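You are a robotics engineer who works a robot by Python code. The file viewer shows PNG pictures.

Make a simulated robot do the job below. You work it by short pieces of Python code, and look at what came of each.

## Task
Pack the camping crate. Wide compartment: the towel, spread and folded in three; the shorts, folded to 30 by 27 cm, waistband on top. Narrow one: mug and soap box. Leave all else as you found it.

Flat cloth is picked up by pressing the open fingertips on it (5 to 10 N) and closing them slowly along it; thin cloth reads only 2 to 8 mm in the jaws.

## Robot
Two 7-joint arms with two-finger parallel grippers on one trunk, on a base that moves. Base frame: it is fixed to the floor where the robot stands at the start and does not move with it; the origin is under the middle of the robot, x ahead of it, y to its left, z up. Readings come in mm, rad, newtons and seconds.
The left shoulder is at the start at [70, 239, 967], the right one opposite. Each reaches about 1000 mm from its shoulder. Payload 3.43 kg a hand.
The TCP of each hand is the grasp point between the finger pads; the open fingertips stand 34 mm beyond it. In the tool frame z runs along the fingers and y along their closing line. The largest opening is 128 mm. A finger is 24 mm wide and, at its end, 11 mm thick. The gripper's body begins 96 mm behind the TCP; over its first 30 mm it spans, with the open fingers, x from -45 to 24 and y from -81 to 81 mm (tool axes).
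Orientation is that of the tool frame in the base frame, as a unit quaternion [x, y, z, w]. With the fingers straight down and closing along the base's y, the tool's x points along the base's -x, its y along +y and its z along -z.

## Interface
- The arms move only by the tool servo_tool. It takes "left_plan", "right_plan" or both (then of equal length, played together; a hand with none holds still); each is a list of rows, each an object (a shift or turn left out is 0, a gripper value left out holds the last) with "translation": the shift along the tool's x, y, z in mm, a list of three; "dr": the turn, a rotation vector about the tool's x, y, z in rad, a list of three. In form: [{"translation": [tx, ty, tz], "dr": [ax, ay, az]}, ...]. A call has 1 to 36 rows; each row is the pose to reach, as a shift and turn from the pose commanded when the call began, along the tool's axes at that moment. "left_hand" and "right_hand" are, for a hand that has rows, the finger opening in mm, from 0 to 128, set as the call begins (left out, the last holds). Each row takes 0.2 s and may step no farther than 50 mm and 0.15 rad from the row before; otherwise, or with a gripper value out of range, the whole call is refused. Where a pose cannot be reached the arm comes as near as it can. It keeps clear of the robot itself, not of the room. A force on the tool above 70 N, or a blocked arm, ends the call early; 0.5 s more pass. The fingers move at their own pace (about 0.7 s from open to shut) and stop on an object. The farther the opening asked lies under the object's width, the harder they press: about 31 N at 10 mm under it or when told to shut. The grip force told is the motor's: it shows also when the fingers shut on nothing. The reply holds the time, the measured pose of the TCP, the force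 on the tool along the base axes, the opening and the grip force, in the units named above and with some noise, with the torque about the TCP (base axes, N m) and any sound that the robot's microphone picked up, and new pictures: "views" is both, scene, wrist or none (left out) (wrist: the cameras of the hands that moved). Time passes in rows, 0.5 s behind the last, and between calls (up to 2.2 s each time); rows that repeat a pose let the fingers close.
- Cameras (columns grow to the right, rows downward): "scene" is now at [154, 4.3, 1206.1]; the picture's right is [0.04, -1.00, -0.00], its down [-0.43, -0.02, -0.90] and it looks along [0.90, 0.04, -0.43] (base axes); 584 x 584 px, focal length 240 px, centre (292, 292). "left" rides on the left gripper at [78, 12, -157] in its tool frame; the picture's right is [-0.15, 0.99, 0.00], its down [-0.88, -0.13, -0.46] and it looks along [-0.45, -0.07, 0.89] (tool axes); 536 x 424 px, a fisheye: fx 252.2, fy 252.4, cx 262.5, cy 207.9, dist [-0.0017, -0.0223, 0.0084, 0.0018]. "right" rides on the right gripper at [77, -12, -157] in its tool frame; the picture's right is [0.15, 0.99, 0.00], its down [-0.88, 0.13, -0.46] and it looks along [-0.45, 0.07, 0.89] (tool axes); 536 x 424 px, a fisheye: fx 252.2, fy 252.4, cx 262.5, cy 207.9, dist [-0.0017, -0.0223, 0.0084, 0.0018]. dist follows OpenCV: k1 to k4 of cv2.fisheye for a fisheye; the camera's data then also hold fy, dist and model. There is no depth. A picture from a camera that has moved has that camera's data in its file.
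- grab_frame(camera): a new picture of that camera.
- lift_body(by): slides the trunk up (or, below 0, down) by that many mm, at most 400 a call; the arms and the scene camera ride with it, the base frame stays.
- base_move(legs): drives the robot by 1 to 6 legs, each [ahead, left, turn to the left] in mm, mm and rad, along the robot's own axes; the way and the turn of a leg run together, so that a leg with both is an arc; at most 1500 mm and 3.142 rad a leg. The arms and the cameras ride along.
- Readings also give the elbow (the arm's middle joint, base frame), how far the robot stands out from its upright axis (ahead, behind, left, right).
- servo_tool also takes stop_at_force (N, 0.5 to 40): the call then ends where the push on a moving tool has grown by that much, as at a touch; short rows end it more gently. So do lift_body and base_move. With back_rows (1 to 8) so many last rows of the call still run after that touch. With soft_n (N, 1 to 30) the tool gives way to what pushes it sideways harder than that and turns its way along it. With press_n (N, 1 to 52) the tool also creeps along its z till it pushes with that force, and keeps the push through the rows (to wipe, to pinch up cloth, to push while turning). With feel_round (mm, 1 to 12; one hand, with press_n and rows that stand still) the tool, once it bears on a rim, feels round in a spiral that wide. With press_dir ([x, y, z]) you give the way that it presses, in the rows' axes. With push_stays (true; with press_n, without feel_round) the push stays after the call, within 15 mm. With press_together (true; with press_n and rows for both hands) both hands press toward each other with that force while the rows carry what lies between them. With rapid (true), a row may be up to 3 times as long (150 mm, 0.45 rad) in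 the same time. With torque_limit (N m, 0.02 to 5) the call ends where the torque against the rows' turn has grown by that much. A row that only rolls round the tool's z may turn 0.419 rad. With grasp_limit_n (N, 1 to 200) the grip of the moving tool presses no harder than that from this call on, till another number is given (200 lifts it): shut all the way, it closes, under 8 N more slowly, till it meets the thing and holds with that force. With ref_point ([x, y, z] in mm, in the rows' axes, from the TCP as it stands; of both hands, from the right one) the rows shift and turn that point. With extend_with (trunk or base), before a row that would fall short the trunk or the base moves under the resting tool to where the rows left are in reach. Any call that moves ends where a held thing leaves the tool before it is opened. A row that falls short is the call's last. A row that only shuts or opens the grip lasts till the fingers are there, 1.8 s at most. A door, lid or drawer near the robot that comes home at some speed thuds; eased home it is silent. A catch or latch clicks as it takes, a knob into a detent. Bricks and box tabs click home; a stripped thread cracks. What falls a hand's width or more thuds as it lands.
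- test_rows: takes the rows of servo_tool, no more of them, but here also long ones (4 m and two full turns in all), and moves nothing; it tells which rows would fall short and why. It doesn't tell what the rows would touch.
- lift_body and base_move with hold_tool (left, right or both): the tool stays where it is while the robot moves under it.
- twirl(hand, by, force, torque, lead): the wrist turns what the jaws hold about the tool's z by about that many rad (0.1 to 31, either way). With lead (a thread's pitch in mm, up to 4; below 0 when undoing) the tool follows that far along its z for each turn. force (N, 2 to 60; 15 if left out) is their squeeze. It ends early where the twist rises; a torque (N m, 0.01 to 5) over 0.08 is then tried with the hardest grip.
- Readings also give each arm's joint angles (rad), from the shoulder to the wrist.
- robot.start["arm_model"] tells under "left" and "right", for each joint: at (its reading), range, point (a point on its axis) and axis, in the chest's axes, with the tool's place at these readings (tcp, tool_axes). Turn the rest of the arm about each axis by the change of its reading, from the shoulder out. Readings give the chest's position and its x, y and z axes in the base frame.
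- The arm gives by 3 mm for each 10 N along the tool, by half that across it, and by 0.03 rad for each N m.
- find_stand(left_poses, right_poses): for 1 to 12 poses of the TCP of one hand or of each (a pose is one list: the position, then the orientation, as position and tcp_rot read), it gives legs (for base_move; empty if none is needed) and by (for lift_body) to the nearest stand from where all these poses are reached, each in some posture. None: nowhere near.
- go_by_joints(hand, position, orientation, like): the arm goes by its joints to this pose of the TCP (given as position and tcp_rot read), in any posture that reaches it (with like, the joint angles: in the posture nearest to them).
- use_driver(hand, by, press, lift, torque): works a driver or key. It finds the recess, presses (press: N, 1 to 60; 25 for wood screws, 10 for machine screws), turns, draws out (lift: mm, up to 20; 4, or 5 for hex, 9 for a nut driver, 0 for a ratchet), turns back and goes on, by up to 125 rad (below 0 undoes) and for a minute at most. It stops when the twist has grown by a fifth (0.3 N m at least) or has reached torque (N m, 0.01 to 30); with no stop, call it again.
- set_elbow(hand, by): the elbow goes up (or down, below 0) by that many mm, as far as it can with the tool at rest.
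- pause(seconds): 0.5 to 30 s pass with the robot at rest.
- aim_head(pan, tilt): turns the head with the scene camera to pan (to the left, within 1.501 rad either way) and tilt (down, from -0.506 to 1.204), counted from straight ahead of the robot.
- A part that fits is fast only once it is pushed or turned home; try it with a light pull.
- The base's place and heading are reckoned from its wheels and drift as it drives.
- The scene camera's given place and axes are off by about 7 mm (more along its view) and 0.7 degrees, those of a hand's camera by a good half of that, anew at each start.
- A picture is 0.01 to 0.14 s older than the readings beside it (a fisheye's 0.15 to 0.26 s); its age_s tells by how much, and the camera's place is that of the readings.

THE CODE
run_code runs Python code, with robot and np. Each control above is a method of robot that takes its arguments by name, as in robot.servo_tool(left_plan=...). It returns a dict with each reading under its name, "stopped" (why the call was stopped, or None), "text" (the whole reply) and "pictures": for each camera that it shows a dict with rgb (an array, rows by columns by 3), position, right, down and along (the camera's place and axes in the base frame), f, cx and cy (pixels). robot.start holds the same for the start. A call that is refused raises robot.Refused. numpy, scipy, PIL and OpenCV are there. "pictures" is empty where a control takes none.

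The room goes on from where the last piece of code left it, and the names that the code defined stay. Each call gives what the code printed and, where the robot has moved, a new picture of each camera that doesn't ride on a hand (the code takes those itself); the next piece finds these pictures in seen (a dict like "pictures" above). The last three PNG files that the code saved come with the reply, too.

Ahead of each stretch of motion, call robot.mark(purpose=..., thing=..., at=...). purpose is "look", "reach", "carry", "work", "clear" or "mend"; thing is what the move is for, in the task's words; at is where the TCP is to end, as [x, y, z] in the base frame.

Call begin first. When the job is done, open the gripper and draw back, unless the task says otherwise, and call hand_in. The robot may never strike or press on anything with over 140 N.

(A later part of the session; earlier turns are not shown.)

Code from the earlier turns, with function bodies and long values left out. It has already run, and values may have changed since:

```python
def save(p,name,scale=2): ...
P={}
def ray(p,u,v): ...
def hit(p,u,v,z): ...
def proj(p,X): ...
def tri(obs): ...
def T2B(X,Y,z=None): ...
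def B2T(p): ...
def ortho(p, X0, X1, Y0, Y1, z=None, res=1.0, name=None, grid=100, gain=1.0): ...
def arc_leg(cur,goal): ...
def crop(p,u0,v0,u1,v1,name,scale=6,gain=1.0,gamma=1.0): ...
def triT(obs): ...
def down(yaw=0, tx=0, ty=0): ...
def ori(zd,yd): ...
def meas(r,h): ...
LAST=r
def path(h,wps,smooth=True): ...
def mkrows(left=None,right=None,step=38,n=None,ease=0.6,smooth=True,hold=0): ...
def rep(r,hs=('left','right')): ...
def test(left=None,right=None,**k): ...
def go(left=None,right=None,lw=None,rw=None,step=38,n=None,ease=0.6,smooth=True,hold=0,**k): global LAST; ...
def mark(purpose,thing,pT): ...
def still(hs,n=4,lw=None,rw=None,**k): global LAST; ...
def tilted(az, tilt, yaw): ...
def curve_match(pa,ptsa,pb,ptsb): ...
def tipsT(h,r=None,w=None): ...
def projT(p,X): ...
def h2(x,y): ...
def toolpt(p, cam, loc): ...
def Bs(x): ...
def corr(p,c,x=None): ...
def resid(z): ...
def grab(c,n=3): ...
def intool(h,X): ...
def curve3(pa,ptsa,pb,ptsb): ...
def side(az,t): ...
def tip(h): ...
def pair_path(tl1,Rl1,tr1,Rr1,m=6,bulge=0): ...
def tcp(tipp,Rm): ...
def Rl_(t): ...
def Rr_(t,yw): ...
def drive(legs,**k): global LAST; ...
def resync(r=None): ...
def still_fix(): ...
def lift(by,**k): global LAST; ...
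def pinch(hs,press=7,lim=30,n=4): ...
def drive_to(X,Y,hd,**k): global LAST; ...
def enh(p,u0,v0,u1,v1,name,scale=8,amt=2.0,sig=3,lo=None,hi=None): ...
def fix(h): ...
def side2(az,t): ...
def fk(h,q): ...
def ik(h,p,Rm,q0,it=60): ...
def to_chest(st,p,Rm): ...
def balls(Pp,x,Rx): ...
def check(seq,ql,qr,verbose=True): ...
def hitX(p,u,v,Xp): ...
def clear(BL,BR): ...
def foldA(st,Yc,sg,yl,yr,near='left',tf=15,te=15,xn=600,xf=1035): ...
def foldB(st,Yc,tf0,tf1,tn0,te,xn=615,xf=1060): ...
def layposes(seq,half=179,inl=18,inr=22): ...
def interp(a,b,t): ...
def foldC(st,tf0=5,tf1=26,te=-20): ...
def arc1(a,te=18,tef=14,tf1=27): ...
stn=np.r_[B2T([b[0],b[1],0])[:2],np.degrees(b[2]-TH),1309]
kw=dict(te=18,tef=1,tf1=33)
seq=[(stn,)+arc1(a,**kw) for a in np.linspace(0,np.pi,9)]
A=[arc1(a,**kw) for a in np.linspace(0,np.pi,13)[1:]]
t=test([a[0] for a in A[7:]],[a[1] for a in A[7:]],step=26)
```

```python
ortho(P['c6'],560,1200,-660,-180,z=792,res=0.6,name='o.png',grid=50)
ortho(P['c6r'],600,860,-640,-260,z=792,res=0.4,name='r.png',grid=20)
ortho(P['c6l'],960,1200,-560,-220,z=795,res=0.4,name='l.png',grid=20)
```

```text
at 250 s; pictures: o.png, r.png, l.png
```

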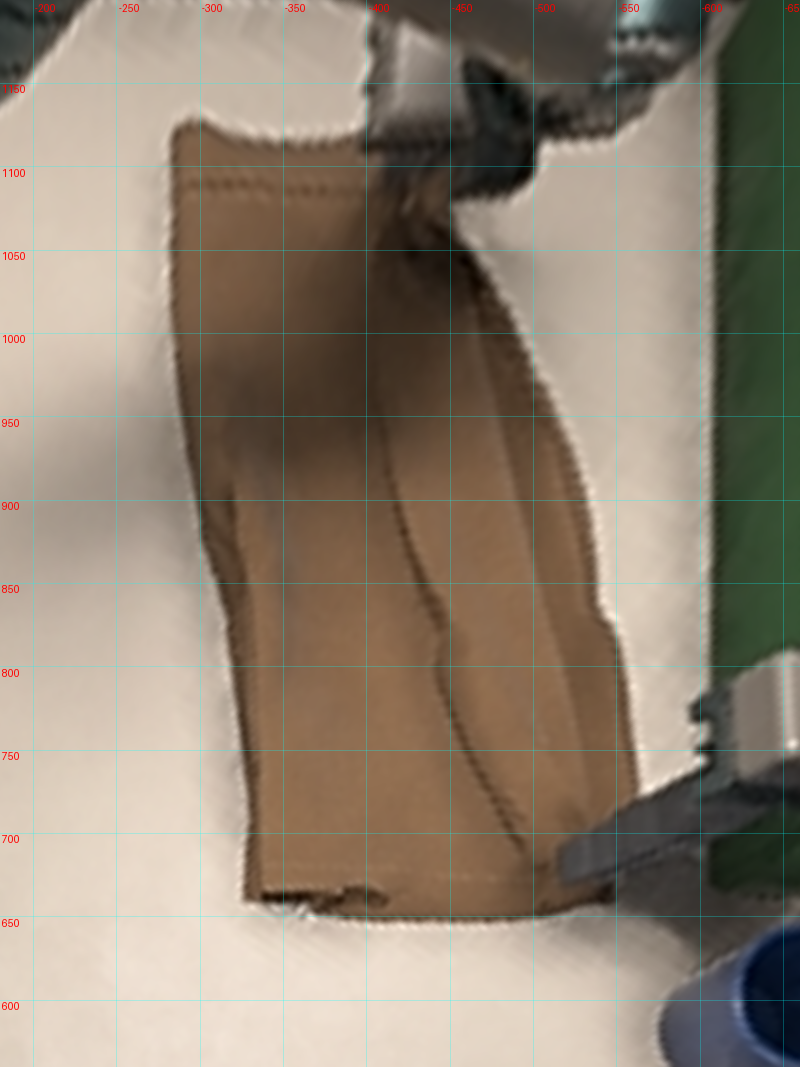

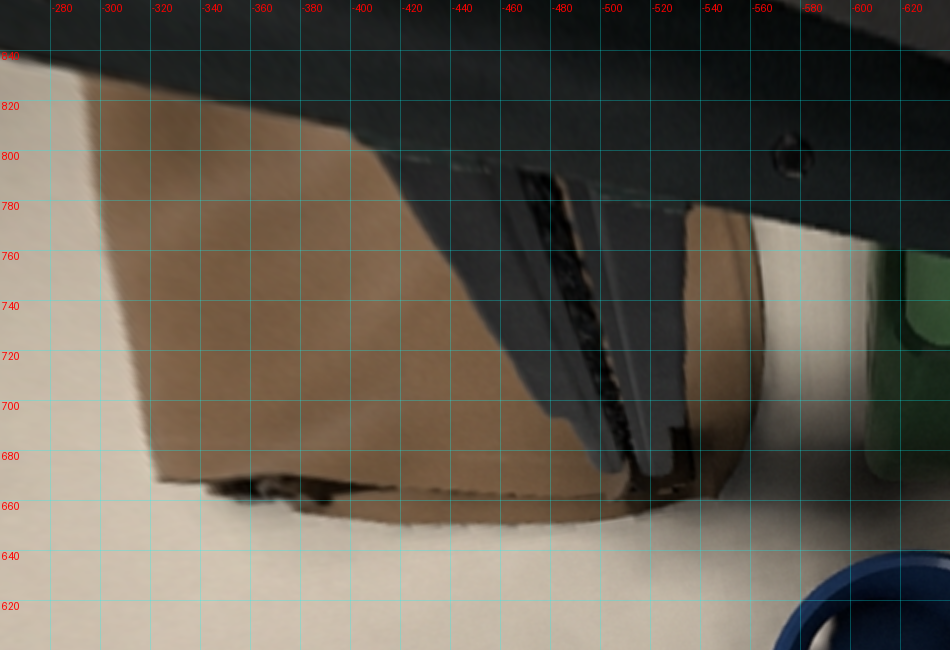

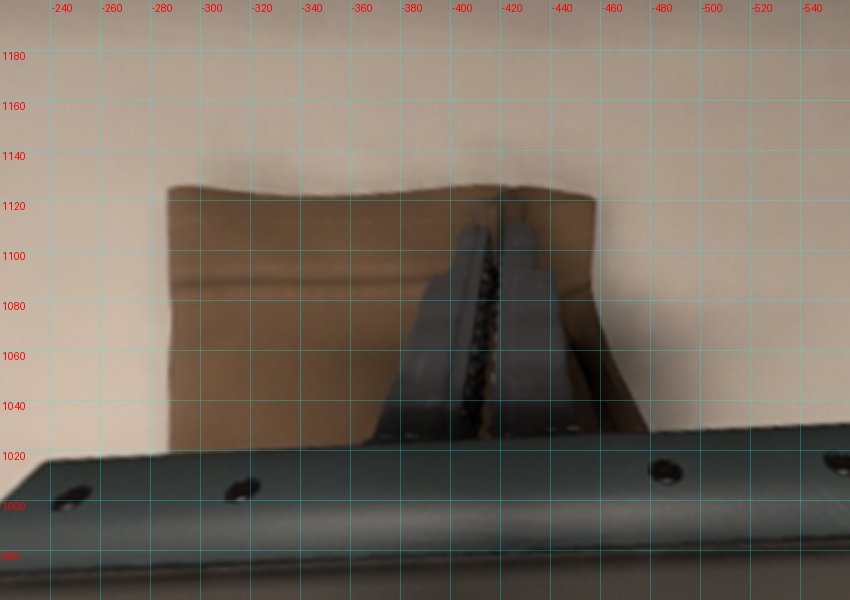

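```python
tl,tr=tip('left'),tip('right'); print(tl,tr)
Lw=[tcp(tl+[0,-3,0],down(183,33,0)),tcp(tl+[0,-34,2],down(183,33,-6)),tcp(tl+[-6,-44,30],down(183,32,-9)),tcp(tl+[-30,-25,85],down(183,28,-8))]
Rw=[tcp(tr+[0,-3,0],down(4,0,17)),tcp(tr+[0,-32,0],down(4,0,5)),tcp(tr+[2,-38,30],down(4,0,0)),tcp(tr+[20,-20,85],down(4,0,0))]
t=test(Lw,Rw,step=16)
if 'every row' in t['text']:
    mark('clear','shorts',Rw[-1][0])
    go(Lw,Rw,lw=30,rw=30,step=16)
    p=grab('scene',4); P['c7']=p
    pl=grab('left',3); pr=grab('right',3); P['c7l']=pl; P['c7r']=pr
    ortho(p,560,1200,-660,-180,z=792,res=0.6,name='o.png',grid=50); save(pl,'l.png',2); save(pr,'r.png',2)
```

```text
[1098. -418.  806.] [ 678. -518.  805.]
13 rows: every row is in reach
left T [1050.9 -438.7  917.8] err [-1.2 -0.2 -2.9] 0.005 F [ 1.2  1.  -0.7] w 29.6 gf 0.0 q [ 1.52  0.15 -2.08  1.03 -1.91  0.95  1.75] elb [ 849. -111. 1272.]
right T [ 698.6 -539.5  922.7] err [ 0.6 -1.5 -1.3] 0.002 F [-0.  -0.4 -0.7] w 29.8 gf 0.1 q [ 1.39  0.61 -1.71  1.76  1.37 -1.36  0.56] elb [ 408. -701. 1238.]
t 252.7 stopped None ["left joints allow a turn about the tool's z of: [4.712, -1.396]", "right joints allow a turn about the tool's z of: [2.443, -3.491]"] chest [ 287.  -88. 1309.]
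at 253 s; pictures: scene, o.png, l.png, r.png
```

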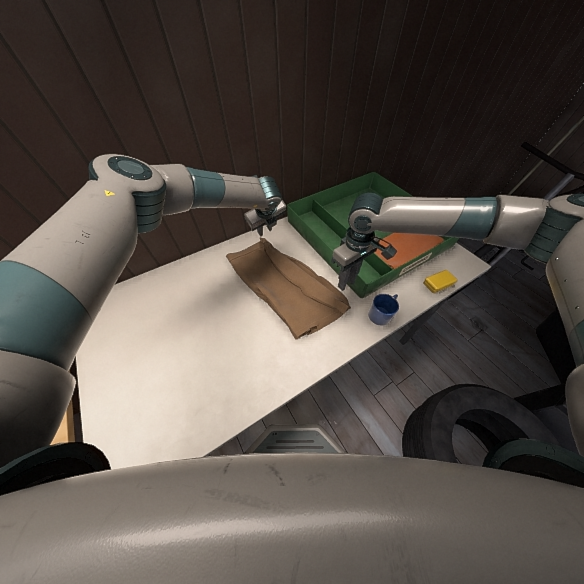

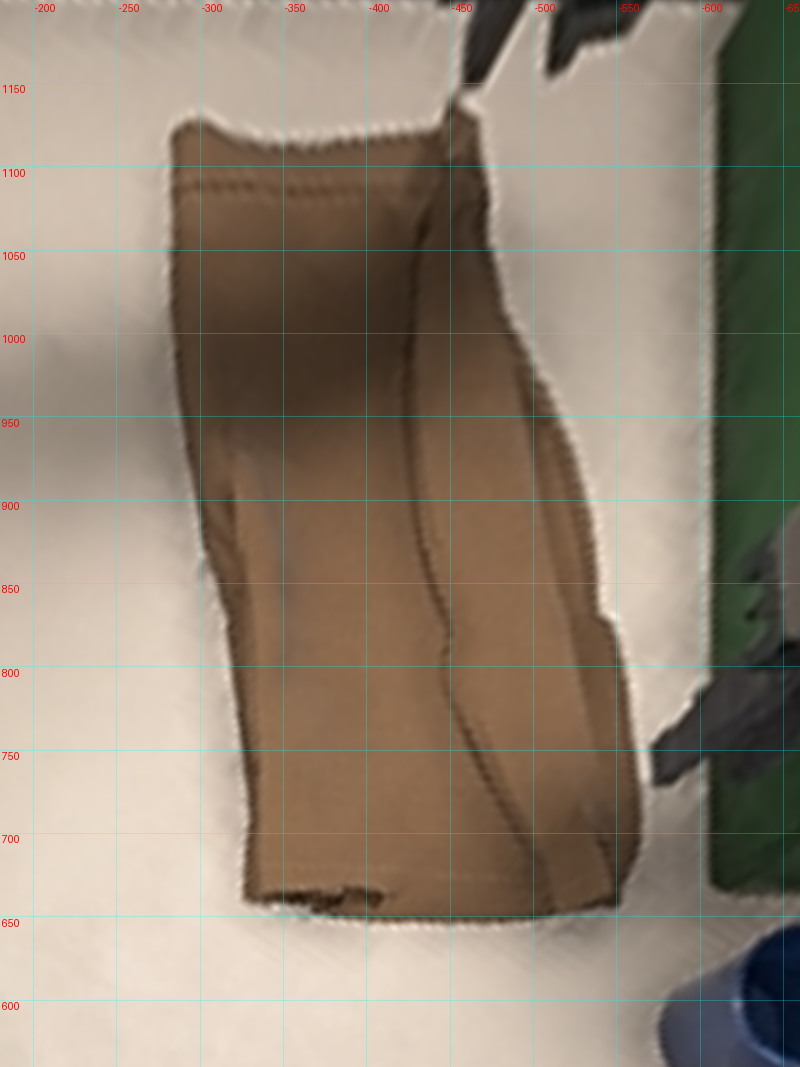

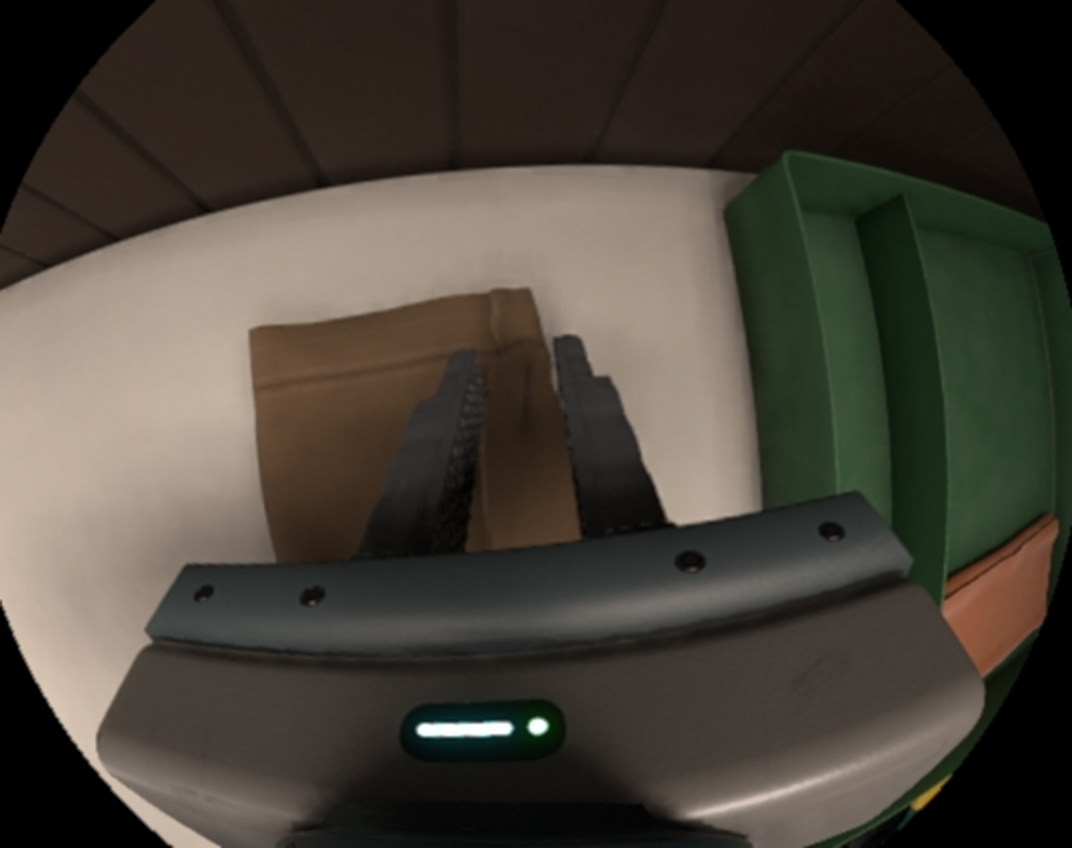

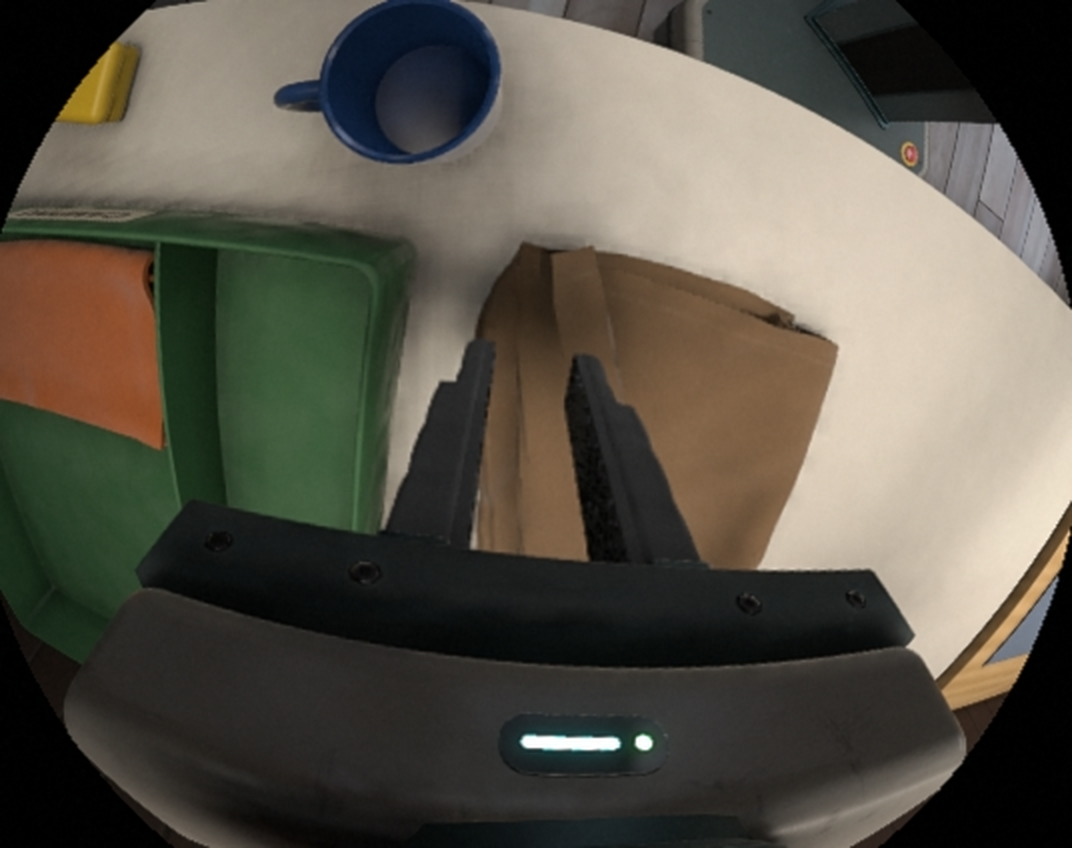

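```python
crop(P['c7'],215,225,365,350,'s.png',8,gain=1.3)
crop(P['c7r'],220,100,440,300,'r.png',5,gain=1.3)
crop(P['c7l'],110,130,320,290,'l.png',5,gain=1.6)
```

```text
at 253 s; pictures: s.png, r.png, l.png
```

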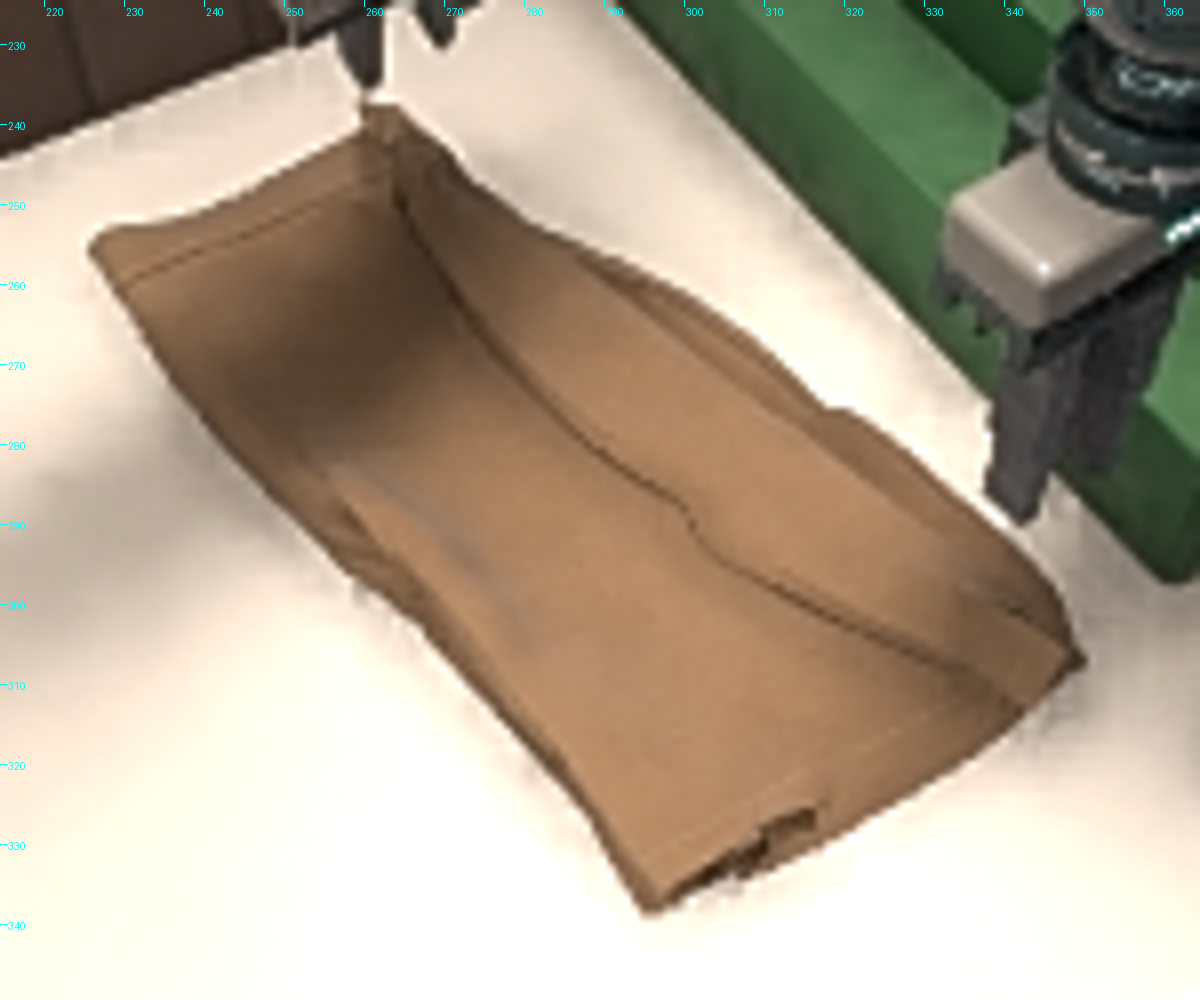

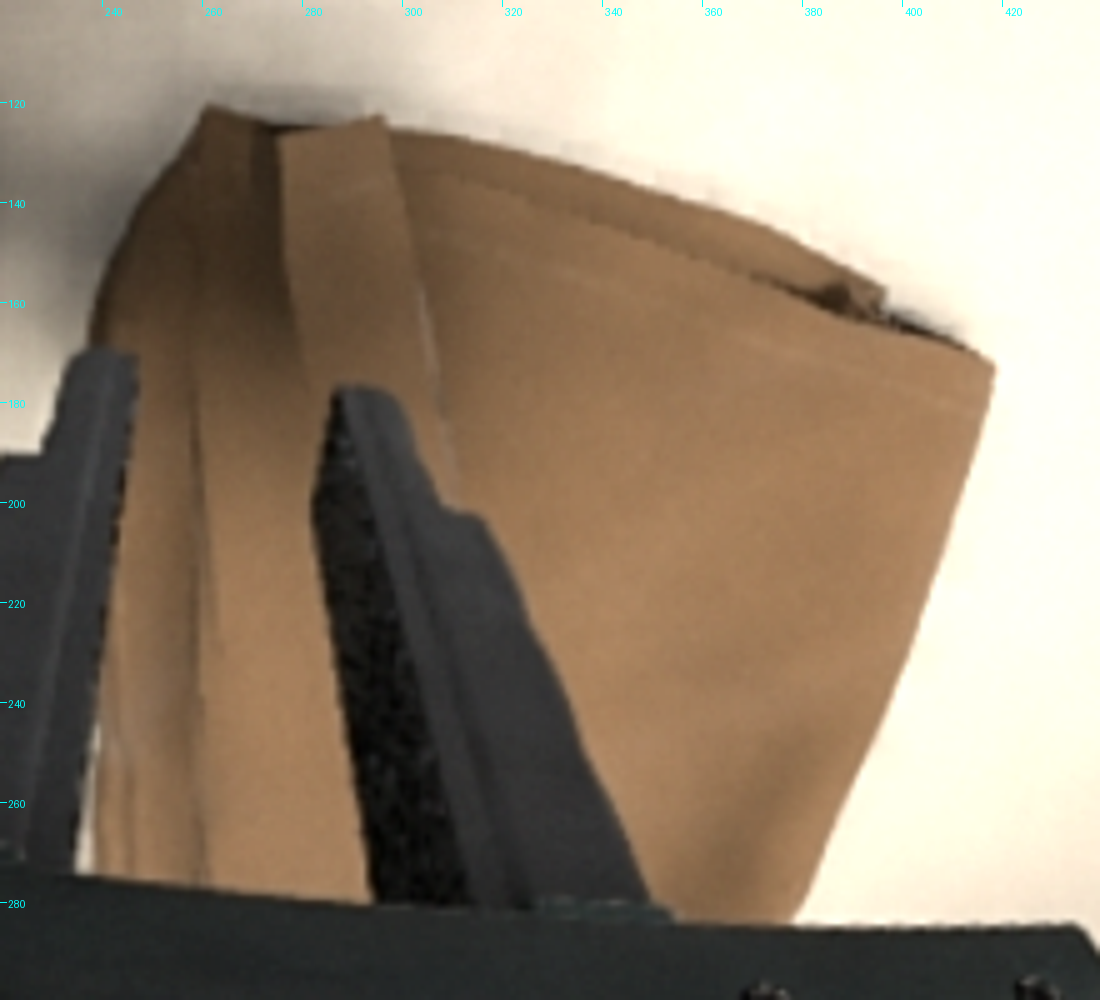

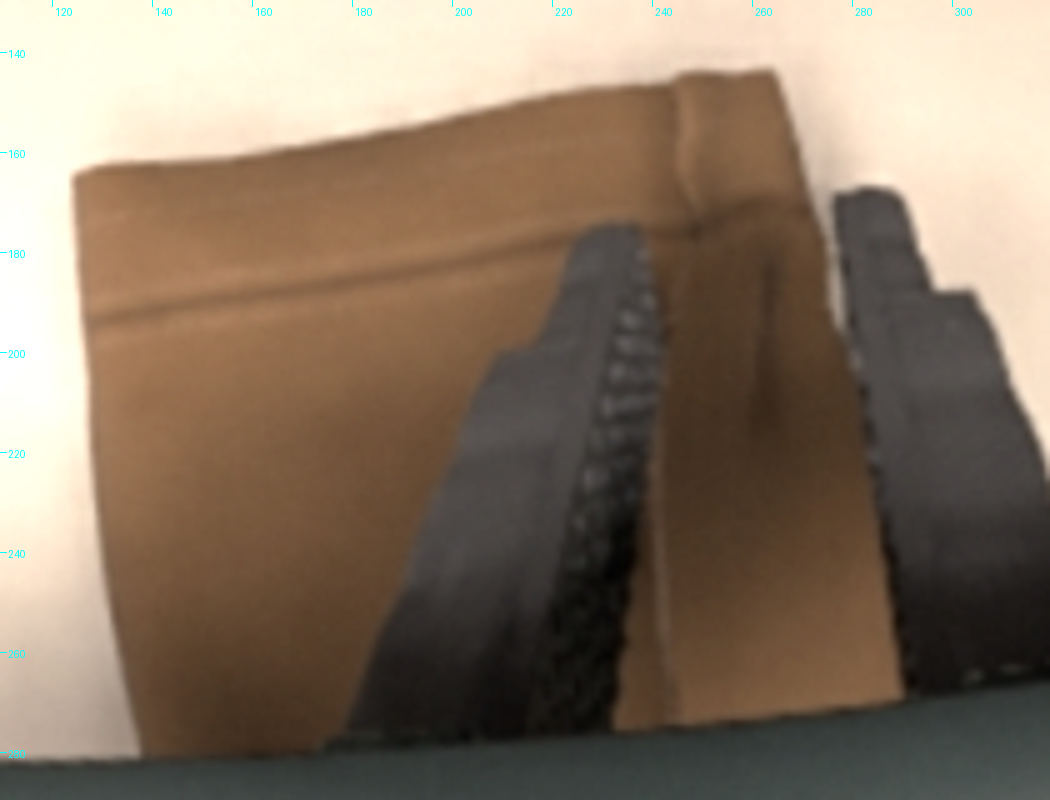

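```python
S,Lc,Rc=P['c7'],P['c7l'],P['c7r']
print('hem flap corner',triT([(S,342,313),(Rc,296,123)]))
print('hem flap ridge',triT([(S,349,306),(Rc,275.5,127)]))
print('lower hem corner',triT([(S,350,307),(Rc,261,121)]))
print('inner hem',triT([(S,296,338.5),(Rc,418,173)]))
print('waist flap',triT([(S,260,237),(Lc,245,145)]))
print('waist ridge',triT([(S,264,237.5),(Lc,264,143.5)]))
print('waist fold',triT([(S,225.5,254),(Lc,124,165)]))
edge=[(262,241),(264,247),(266,254),(271,262),(277,269),(285,277.5),(293,284),(300,288),(302,292),(305,295),(314,300),(325,305),(335,309),(342,313)]
print(curve3(Rc,[(299,135),(304,160),(309,180),(311,195)],S,edge).round(0))
print(curve3(Lc,[(248,172),(244,195),(241,220),(242,245),(245,270)],S,edge).round(0))
for u,v in edge: print((u,v),hit(S,u,v,800).round(0) if True else 0)
ridge=[(270,243),(281,253),(295,262),(310,274),(325,285),(335,294)]
for u,v in ridge: print('ridge',(u,v),hit(S,u,v,805).round(0))
print(B2T(S['position']))
```

```text
hem flap corner (array([ 653.1, -511.2,  794.3]), [0.7, 0.7])
hem flap ridge (array([ 656.7, -535.6,  817.2]), [2.8, 2.8])
lower hem corner (array([ 658.8, -549.9,  792.7]), [0.7, 0.7])
inner hem (array([ 664.6, -329.5,  789.5]), [3.1, 3.1])
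waist flap (array([1120.9, -443.1,  812.9]), [2.1, 2.1])
waist ridge (array([1126.3, -465.3,  795.1]), [0.0, 0.0])
waist fold (array([1123.1, -286.6,  797.1]), [0.7, 0.7])
[[ 665. -505.  796.]
 [ 692. -492.  796.]
 [ 715. -479.  795.]
 [ 734. -470.  793.]]
[[1093. -442.  800.]
 [1066. -434.  803.]
 [1038. -427.  790.]
 [1008. -425.  788.]
 [ 977. -425.  788.]]
(262, 241) [967. 699. 800.]
(264, 247) [940. 674. 800.]
(266, 254) [908. 647. 800.]
(271, 262) [879. 608. 800.]
(277, 269) [857. 570. 800.]
(285, 277.5) [832. 523. 800.]
(293, 284) [818. 483. 800.]
(300, 288) [812. 452. 800.]
(302, 292) [799. 438. 800.]
(305, 295) [792. 423. 800.]
(314, 300) [786. 386. 800.]
(325, 305) [783. 344. 800.]
(335, 309) [782. 307. 800.]
(342, 313) [777. 281. 800.]
ridge (270, 243) [966. 660. 805.]
ridge (281, 253) [935. 592. 805.]
ridge (295, 262) [914. 520. 805.]
ridge (310, 274) [884. 444. 805.]
ridge (325, 285) [859. 374. 805.]
ridge (335, 294) [837. 328. 805.]
[ 394.018 -156.669 1505.323]
at 253 s; pictures: none, as the robot has not moved
```

```python
Rm1=down(9,0,0)
Lw=[tcp((1075,-370,895),down(195,22,-6)),tcp((1085,-300,885),down(215,15,-4))]
Rw=[tcp((790,-490,880),down(6,0,0)),tcp((868,-452,826),Rm1)]
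seq=[(stn,Lw[0],Rw[0]),(stn,Lw[1],Rw[1])]
check(seq,np.array(LAST['left_joint angles']),np.array(LAST['right_joint angles']))
t=test(Lw,Rw,step=28)
if 'every row' in t['text']:
    mark('mend','shorts',Rw[-1][0])
    go(Lw,Rw,step=28)
    p=grab('scene',4); P['c8']=p
    pr=grab('right',4); P['c8r']=pr
    ortho(pr,640,960,-640,-260,z=794,res=0.4,name='o.png',grid=20,gain=1.3); save(pr,'r.png',2)
```

```text
[  0.   0. 126. 349.] [685. 619.] [ 1.5  0.3 -2.   1.1 -1.8  1.   1.8] [ 1.4  0.4 -1.7  1.4  1.4 -1.4  0.5]
[  0.   0. 121. 313.] [681. 698.] [ 1.5  0.4 -2.   1.1 -1.7  1.   2. ] [ 1.3  0.1 -1.7  1.   1.4 -1.3  0.3]
10 rows: every row is in reach
left T [1075.2 -298.2  914.2] err [-1.  -0.6 -3.6] 0.004 F [ 0.4  0.7 -0.2] w 29.6 gf 0.1 q [ 1.53  0.44 -2.    1.19 -1.7   1.02  2.02] elb [ 889.    7. 1280.]
right T [ 868.8 -453.6  858.3] err [ 0.8 -1.6 -1.7] 0.003 F [-0.1  0.1  0.1] w 29.8 gf 0.0 q [ 1.3   0.12 -1.69  1.07  1.4  -1.31  0.27] elb [ 556. -558. 1190.]
t 256.1 stopped None ["left joints allow a turn about the tool's z of: [4.887, -1.047]", "right joints allow a turn about the tool's z of: [2.793, -3.142]"] chest [ 288.  -87. 1309.]
at 256 s; pictures: scene, o.png, r.png
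```

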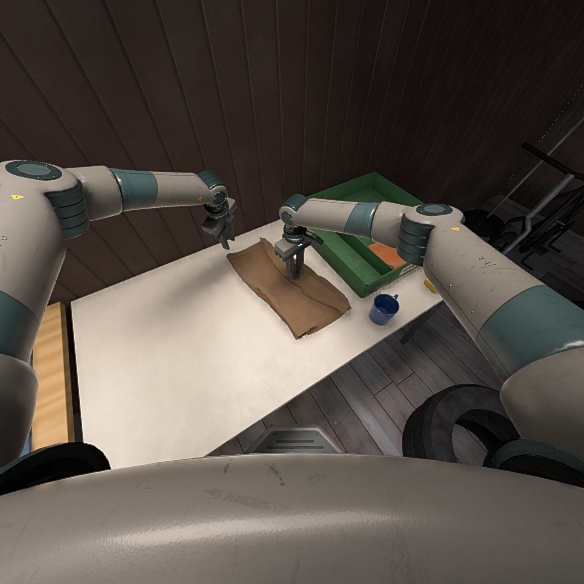

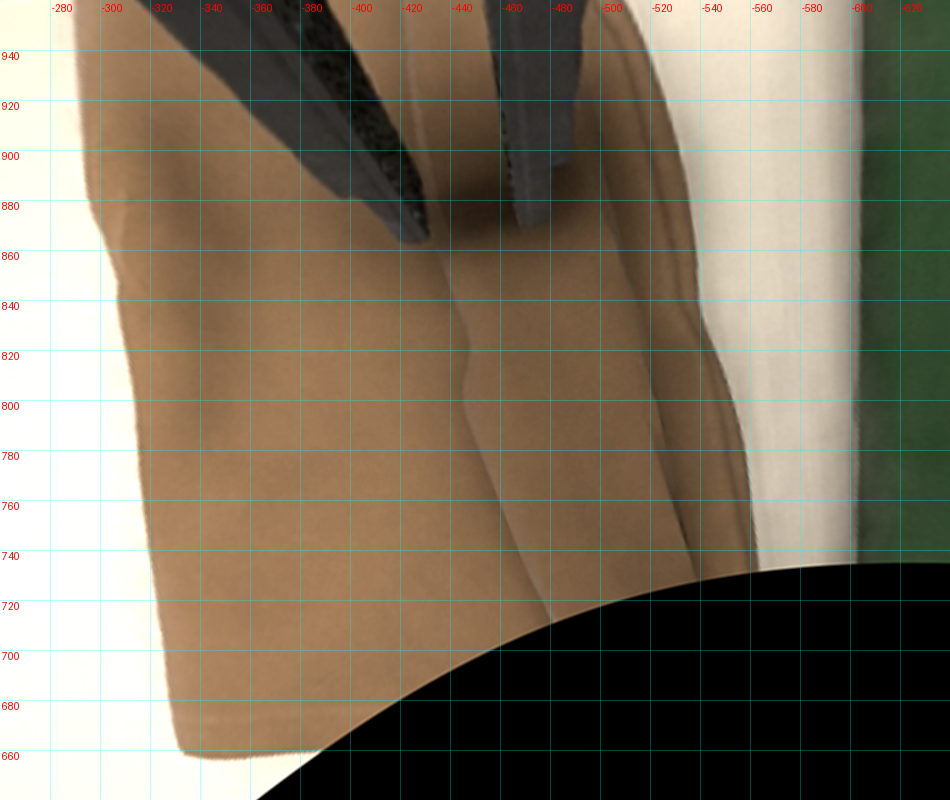

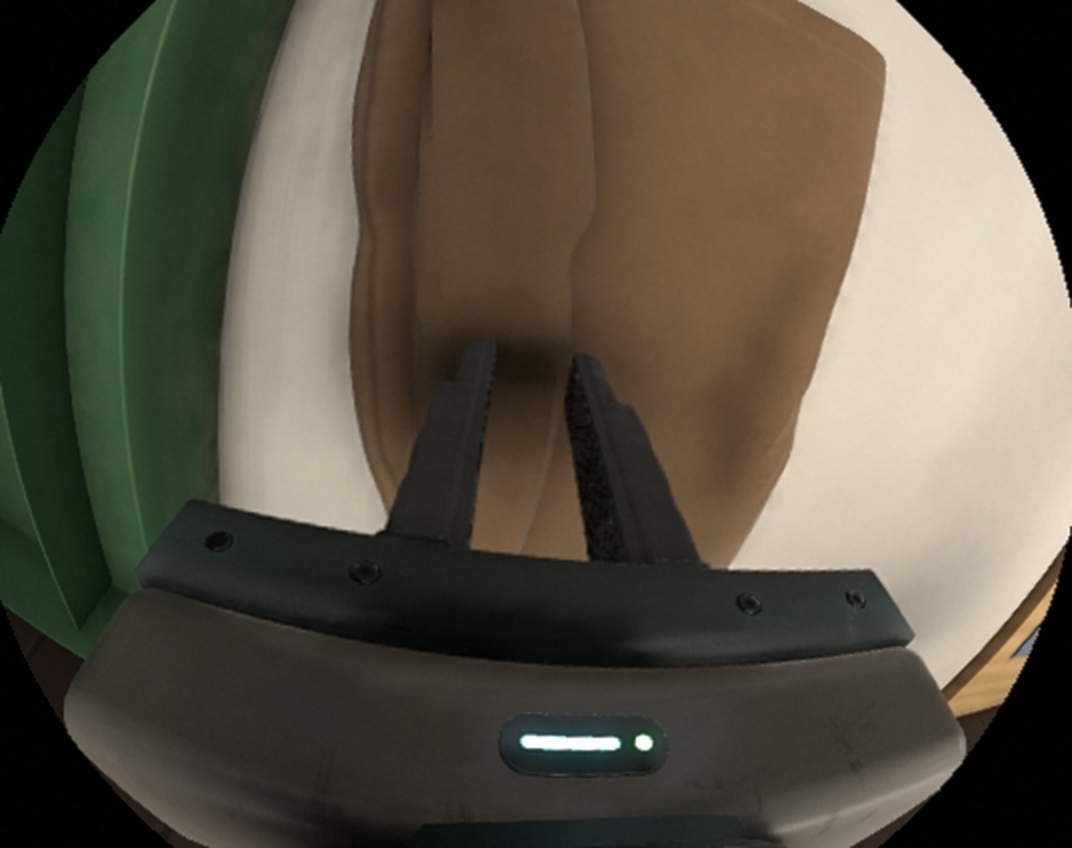

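```python
Rw=[tcp((868,-453,796),Rm1)]
mark('mend','shorts',Rw[-1][0])
go(None,Rw,n=3)
r=pinch(['right'],press=5)
pr=grab('right',4); P['c9r']=pr; p=grab('scene',4); P['c9']=p
save(pr,'r.png',2); crop(p,215,215,365,350,'s.png',7,gain=1.2); print(tip('right'))
```

```text
right T [ 868.1 -454.4  828.6] err [ 0.1 -1.4 -1.4] 0.003 F [ 0.2 -0.3  0.4] w 29.8 gf 0.1 q [ 1.25  0.1  -1.69  1.01  1.38 -1.28  0.24] elb [ 556. -548. 1171.]
t 257.2 stopped None ["right joints allow a turn about the tool's z of: [2.793, -3.142]"] chest [ 288.  -87. 1309.]
right T [ 868.6 -454.5  823.2] err [ 0.6 -1.5 -6.8] 0.003 F [ 0.2 -0.3  1.5] w 29.8 gf 0.1 q [ 1.24  0.1  -1.69  0.99  1.37 -1.27  0.23] elb [ 556. -545. 1168.]
t 258.2 stopped None ["right joints allow a turn about the tool's z of: [2.793, -3.142]"] chest [ 288.  -87. 1309.]
right T [ 869.  -453.4  824.1] err [ 1.  -0.4  0.9] 0.004 F [-0.4  1.   5.2] w 2.9 gf 4.4 q [ 1.24  0.09 -1.69  0.98  1.37 -1.27  0.23] elb [ 557. -544. 1168.]
t 263.9 stopped None ["right joints allow a turn about the tool's z of: [2.793, -3.142]"] chest [ 287.  -86. 1309.]
[ 868.   -453.    790.04]
at 264 s; pictures: scene, r.png, s.png
```

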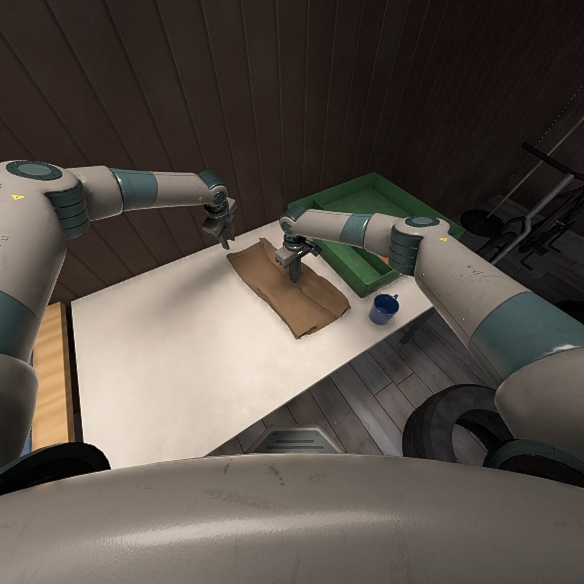

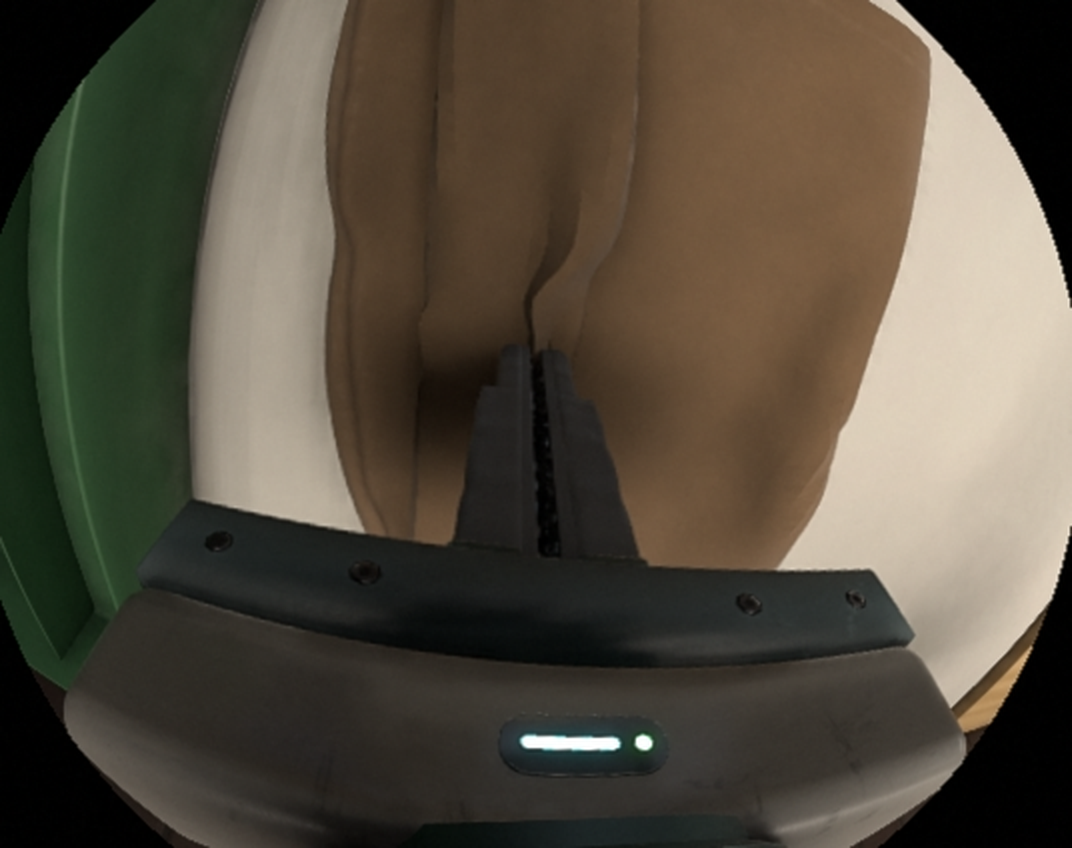

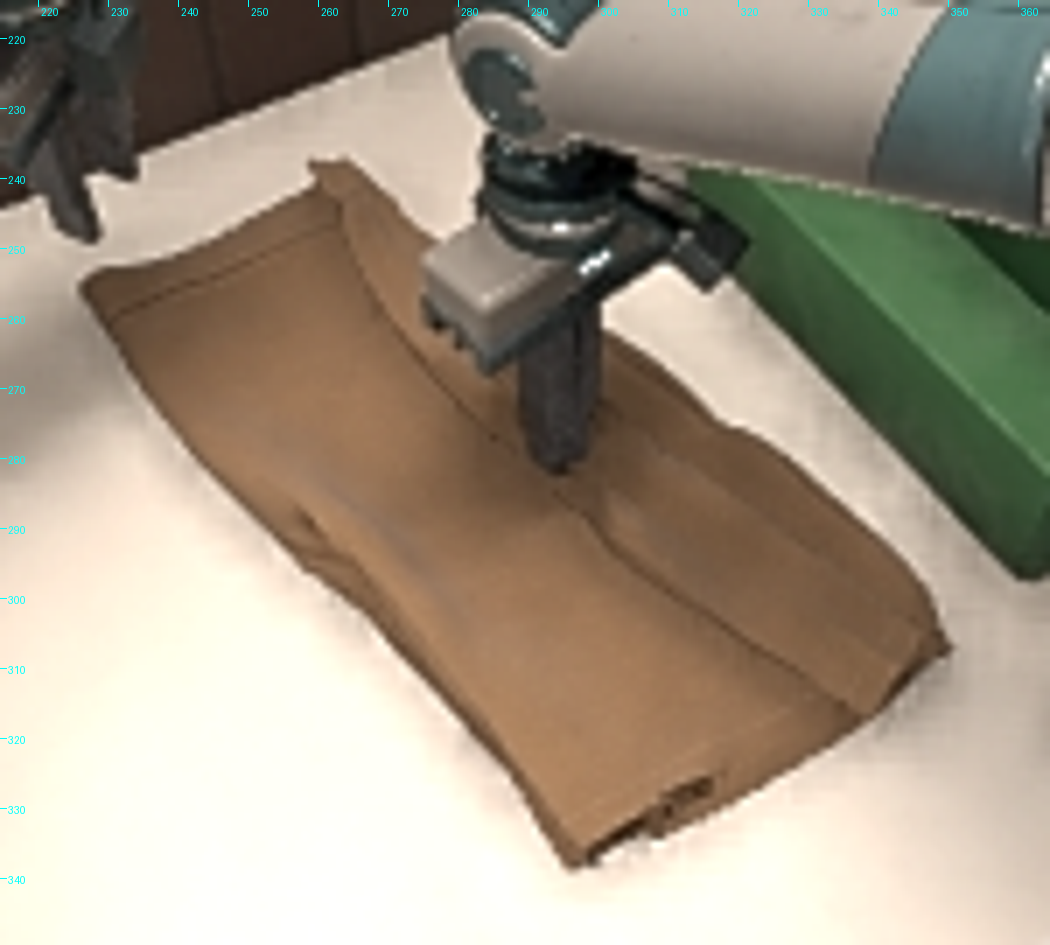

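```python
Rw=[tcp((870,-462,822),down(9,0,-2)),tcp((873,-488,850),down(9,0,0)),tcp((877,-520,850),down(9,0,5)),tcp((880,-541,828),down(9,0,10))]
t=test(None,Rw,step=18)
if 'every row' in t['text']:
    mark('mend','shorts',Rw[-1][0])
    go(None,Rw,step=18)
    pr=grab('right',4); P['c10r']=pr; p=grab('scene',4); P['c10']=p
    save(pr,'r.png',2); crop(p,215,215,365,350,'s.png',7,gain=1.2); print(tip('right'))
```

```text
10 rows: every row is in reach
right T [ 880.6 -547.8  859.3] err [ 0.6 -0.9 -2.2] 0.004 F [0.6 0.3 0.3] w 2.5 gf 3.5 q [ 1.26  0.14 -1.52  0.71  1.54 -1.33 -0.17] elb [ 549. -563. 1180.]
t 266.7 stopped None ["right joints allow a turn about the tool's z of: [3.142, -2.793]"] chest [ 288.  -87. 1309.]
[ 880. -541.  828.]
at 267 s; pictures: scene, r.png, s.png
```

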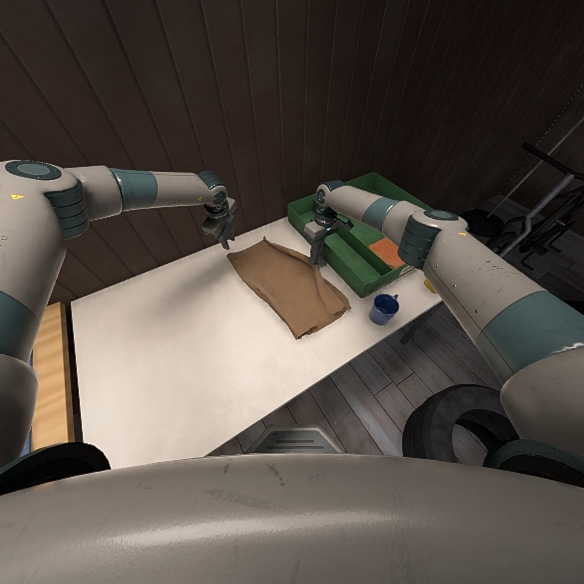

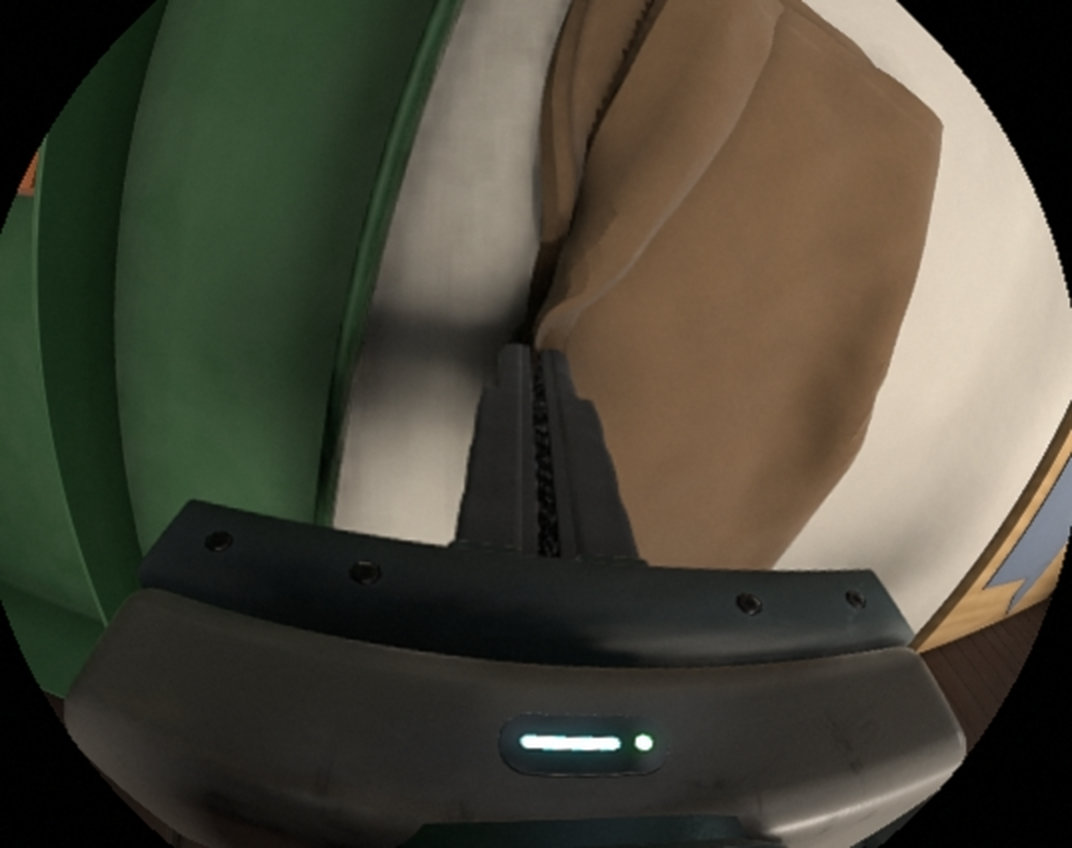

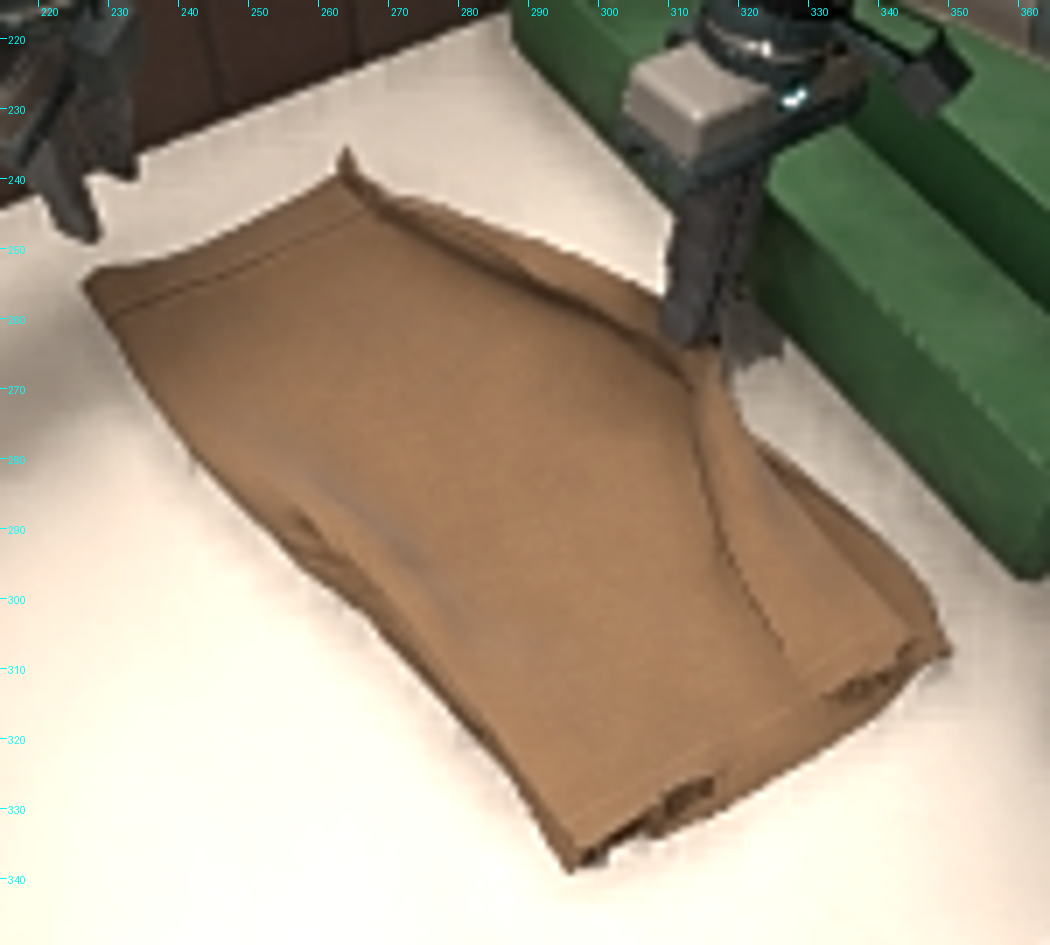

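```python
tr=tip('right')
Rw=[tcp(tr+[0,-3,-3],down(9,0,7)),tcp(tr+[0,-22,-8],down(9,0,-3)),tcp(tr+[-4,-24,25],down(9,0,-4)),tcp((800,-530,885),down(8,0,0)),tcp((715,-500,870),down(6,0,0))]
t=test(None,Rw,step=20)
if 'every row' in t['text']:
    mark('mend','shorts',Rw[-1][0])
    go(None,Rw,rw=26,step=20)
    pr=grab('right',4); P['c11r']=pr; p=grab('scene',4); P['c11']=p
    save(pr,'r.png',2); crop(p,215,215,365,350,'s.png',7,gain=1.2); print(tip('right'))
    ortho(pr,600,900,-640,-280,z=794,res=0.4,name='o.png',grid=20,gain=1.3)
```

```text
18 rows: every row is in reach
right T [ 715.4 -501.9  902.6] err [ 0.4 -1.9 -1.4] 0.007 F [ 0.4 -0.5 -0.2] w 25.6 gf 0.2 q [ 1.34  0.53 -1.7   1.72  1.33 -1.36  0.57] elb [ 436. -681. 1217.]
t 270.8 stopped None ["right joints allow a turn about the tool's z of: [2.443, -3.491]"] chest [ 287.  -87. 1309.]
[ 715. -500.  870.]
at 271 s; pictures: scene, r.png, s.png, o.png
```

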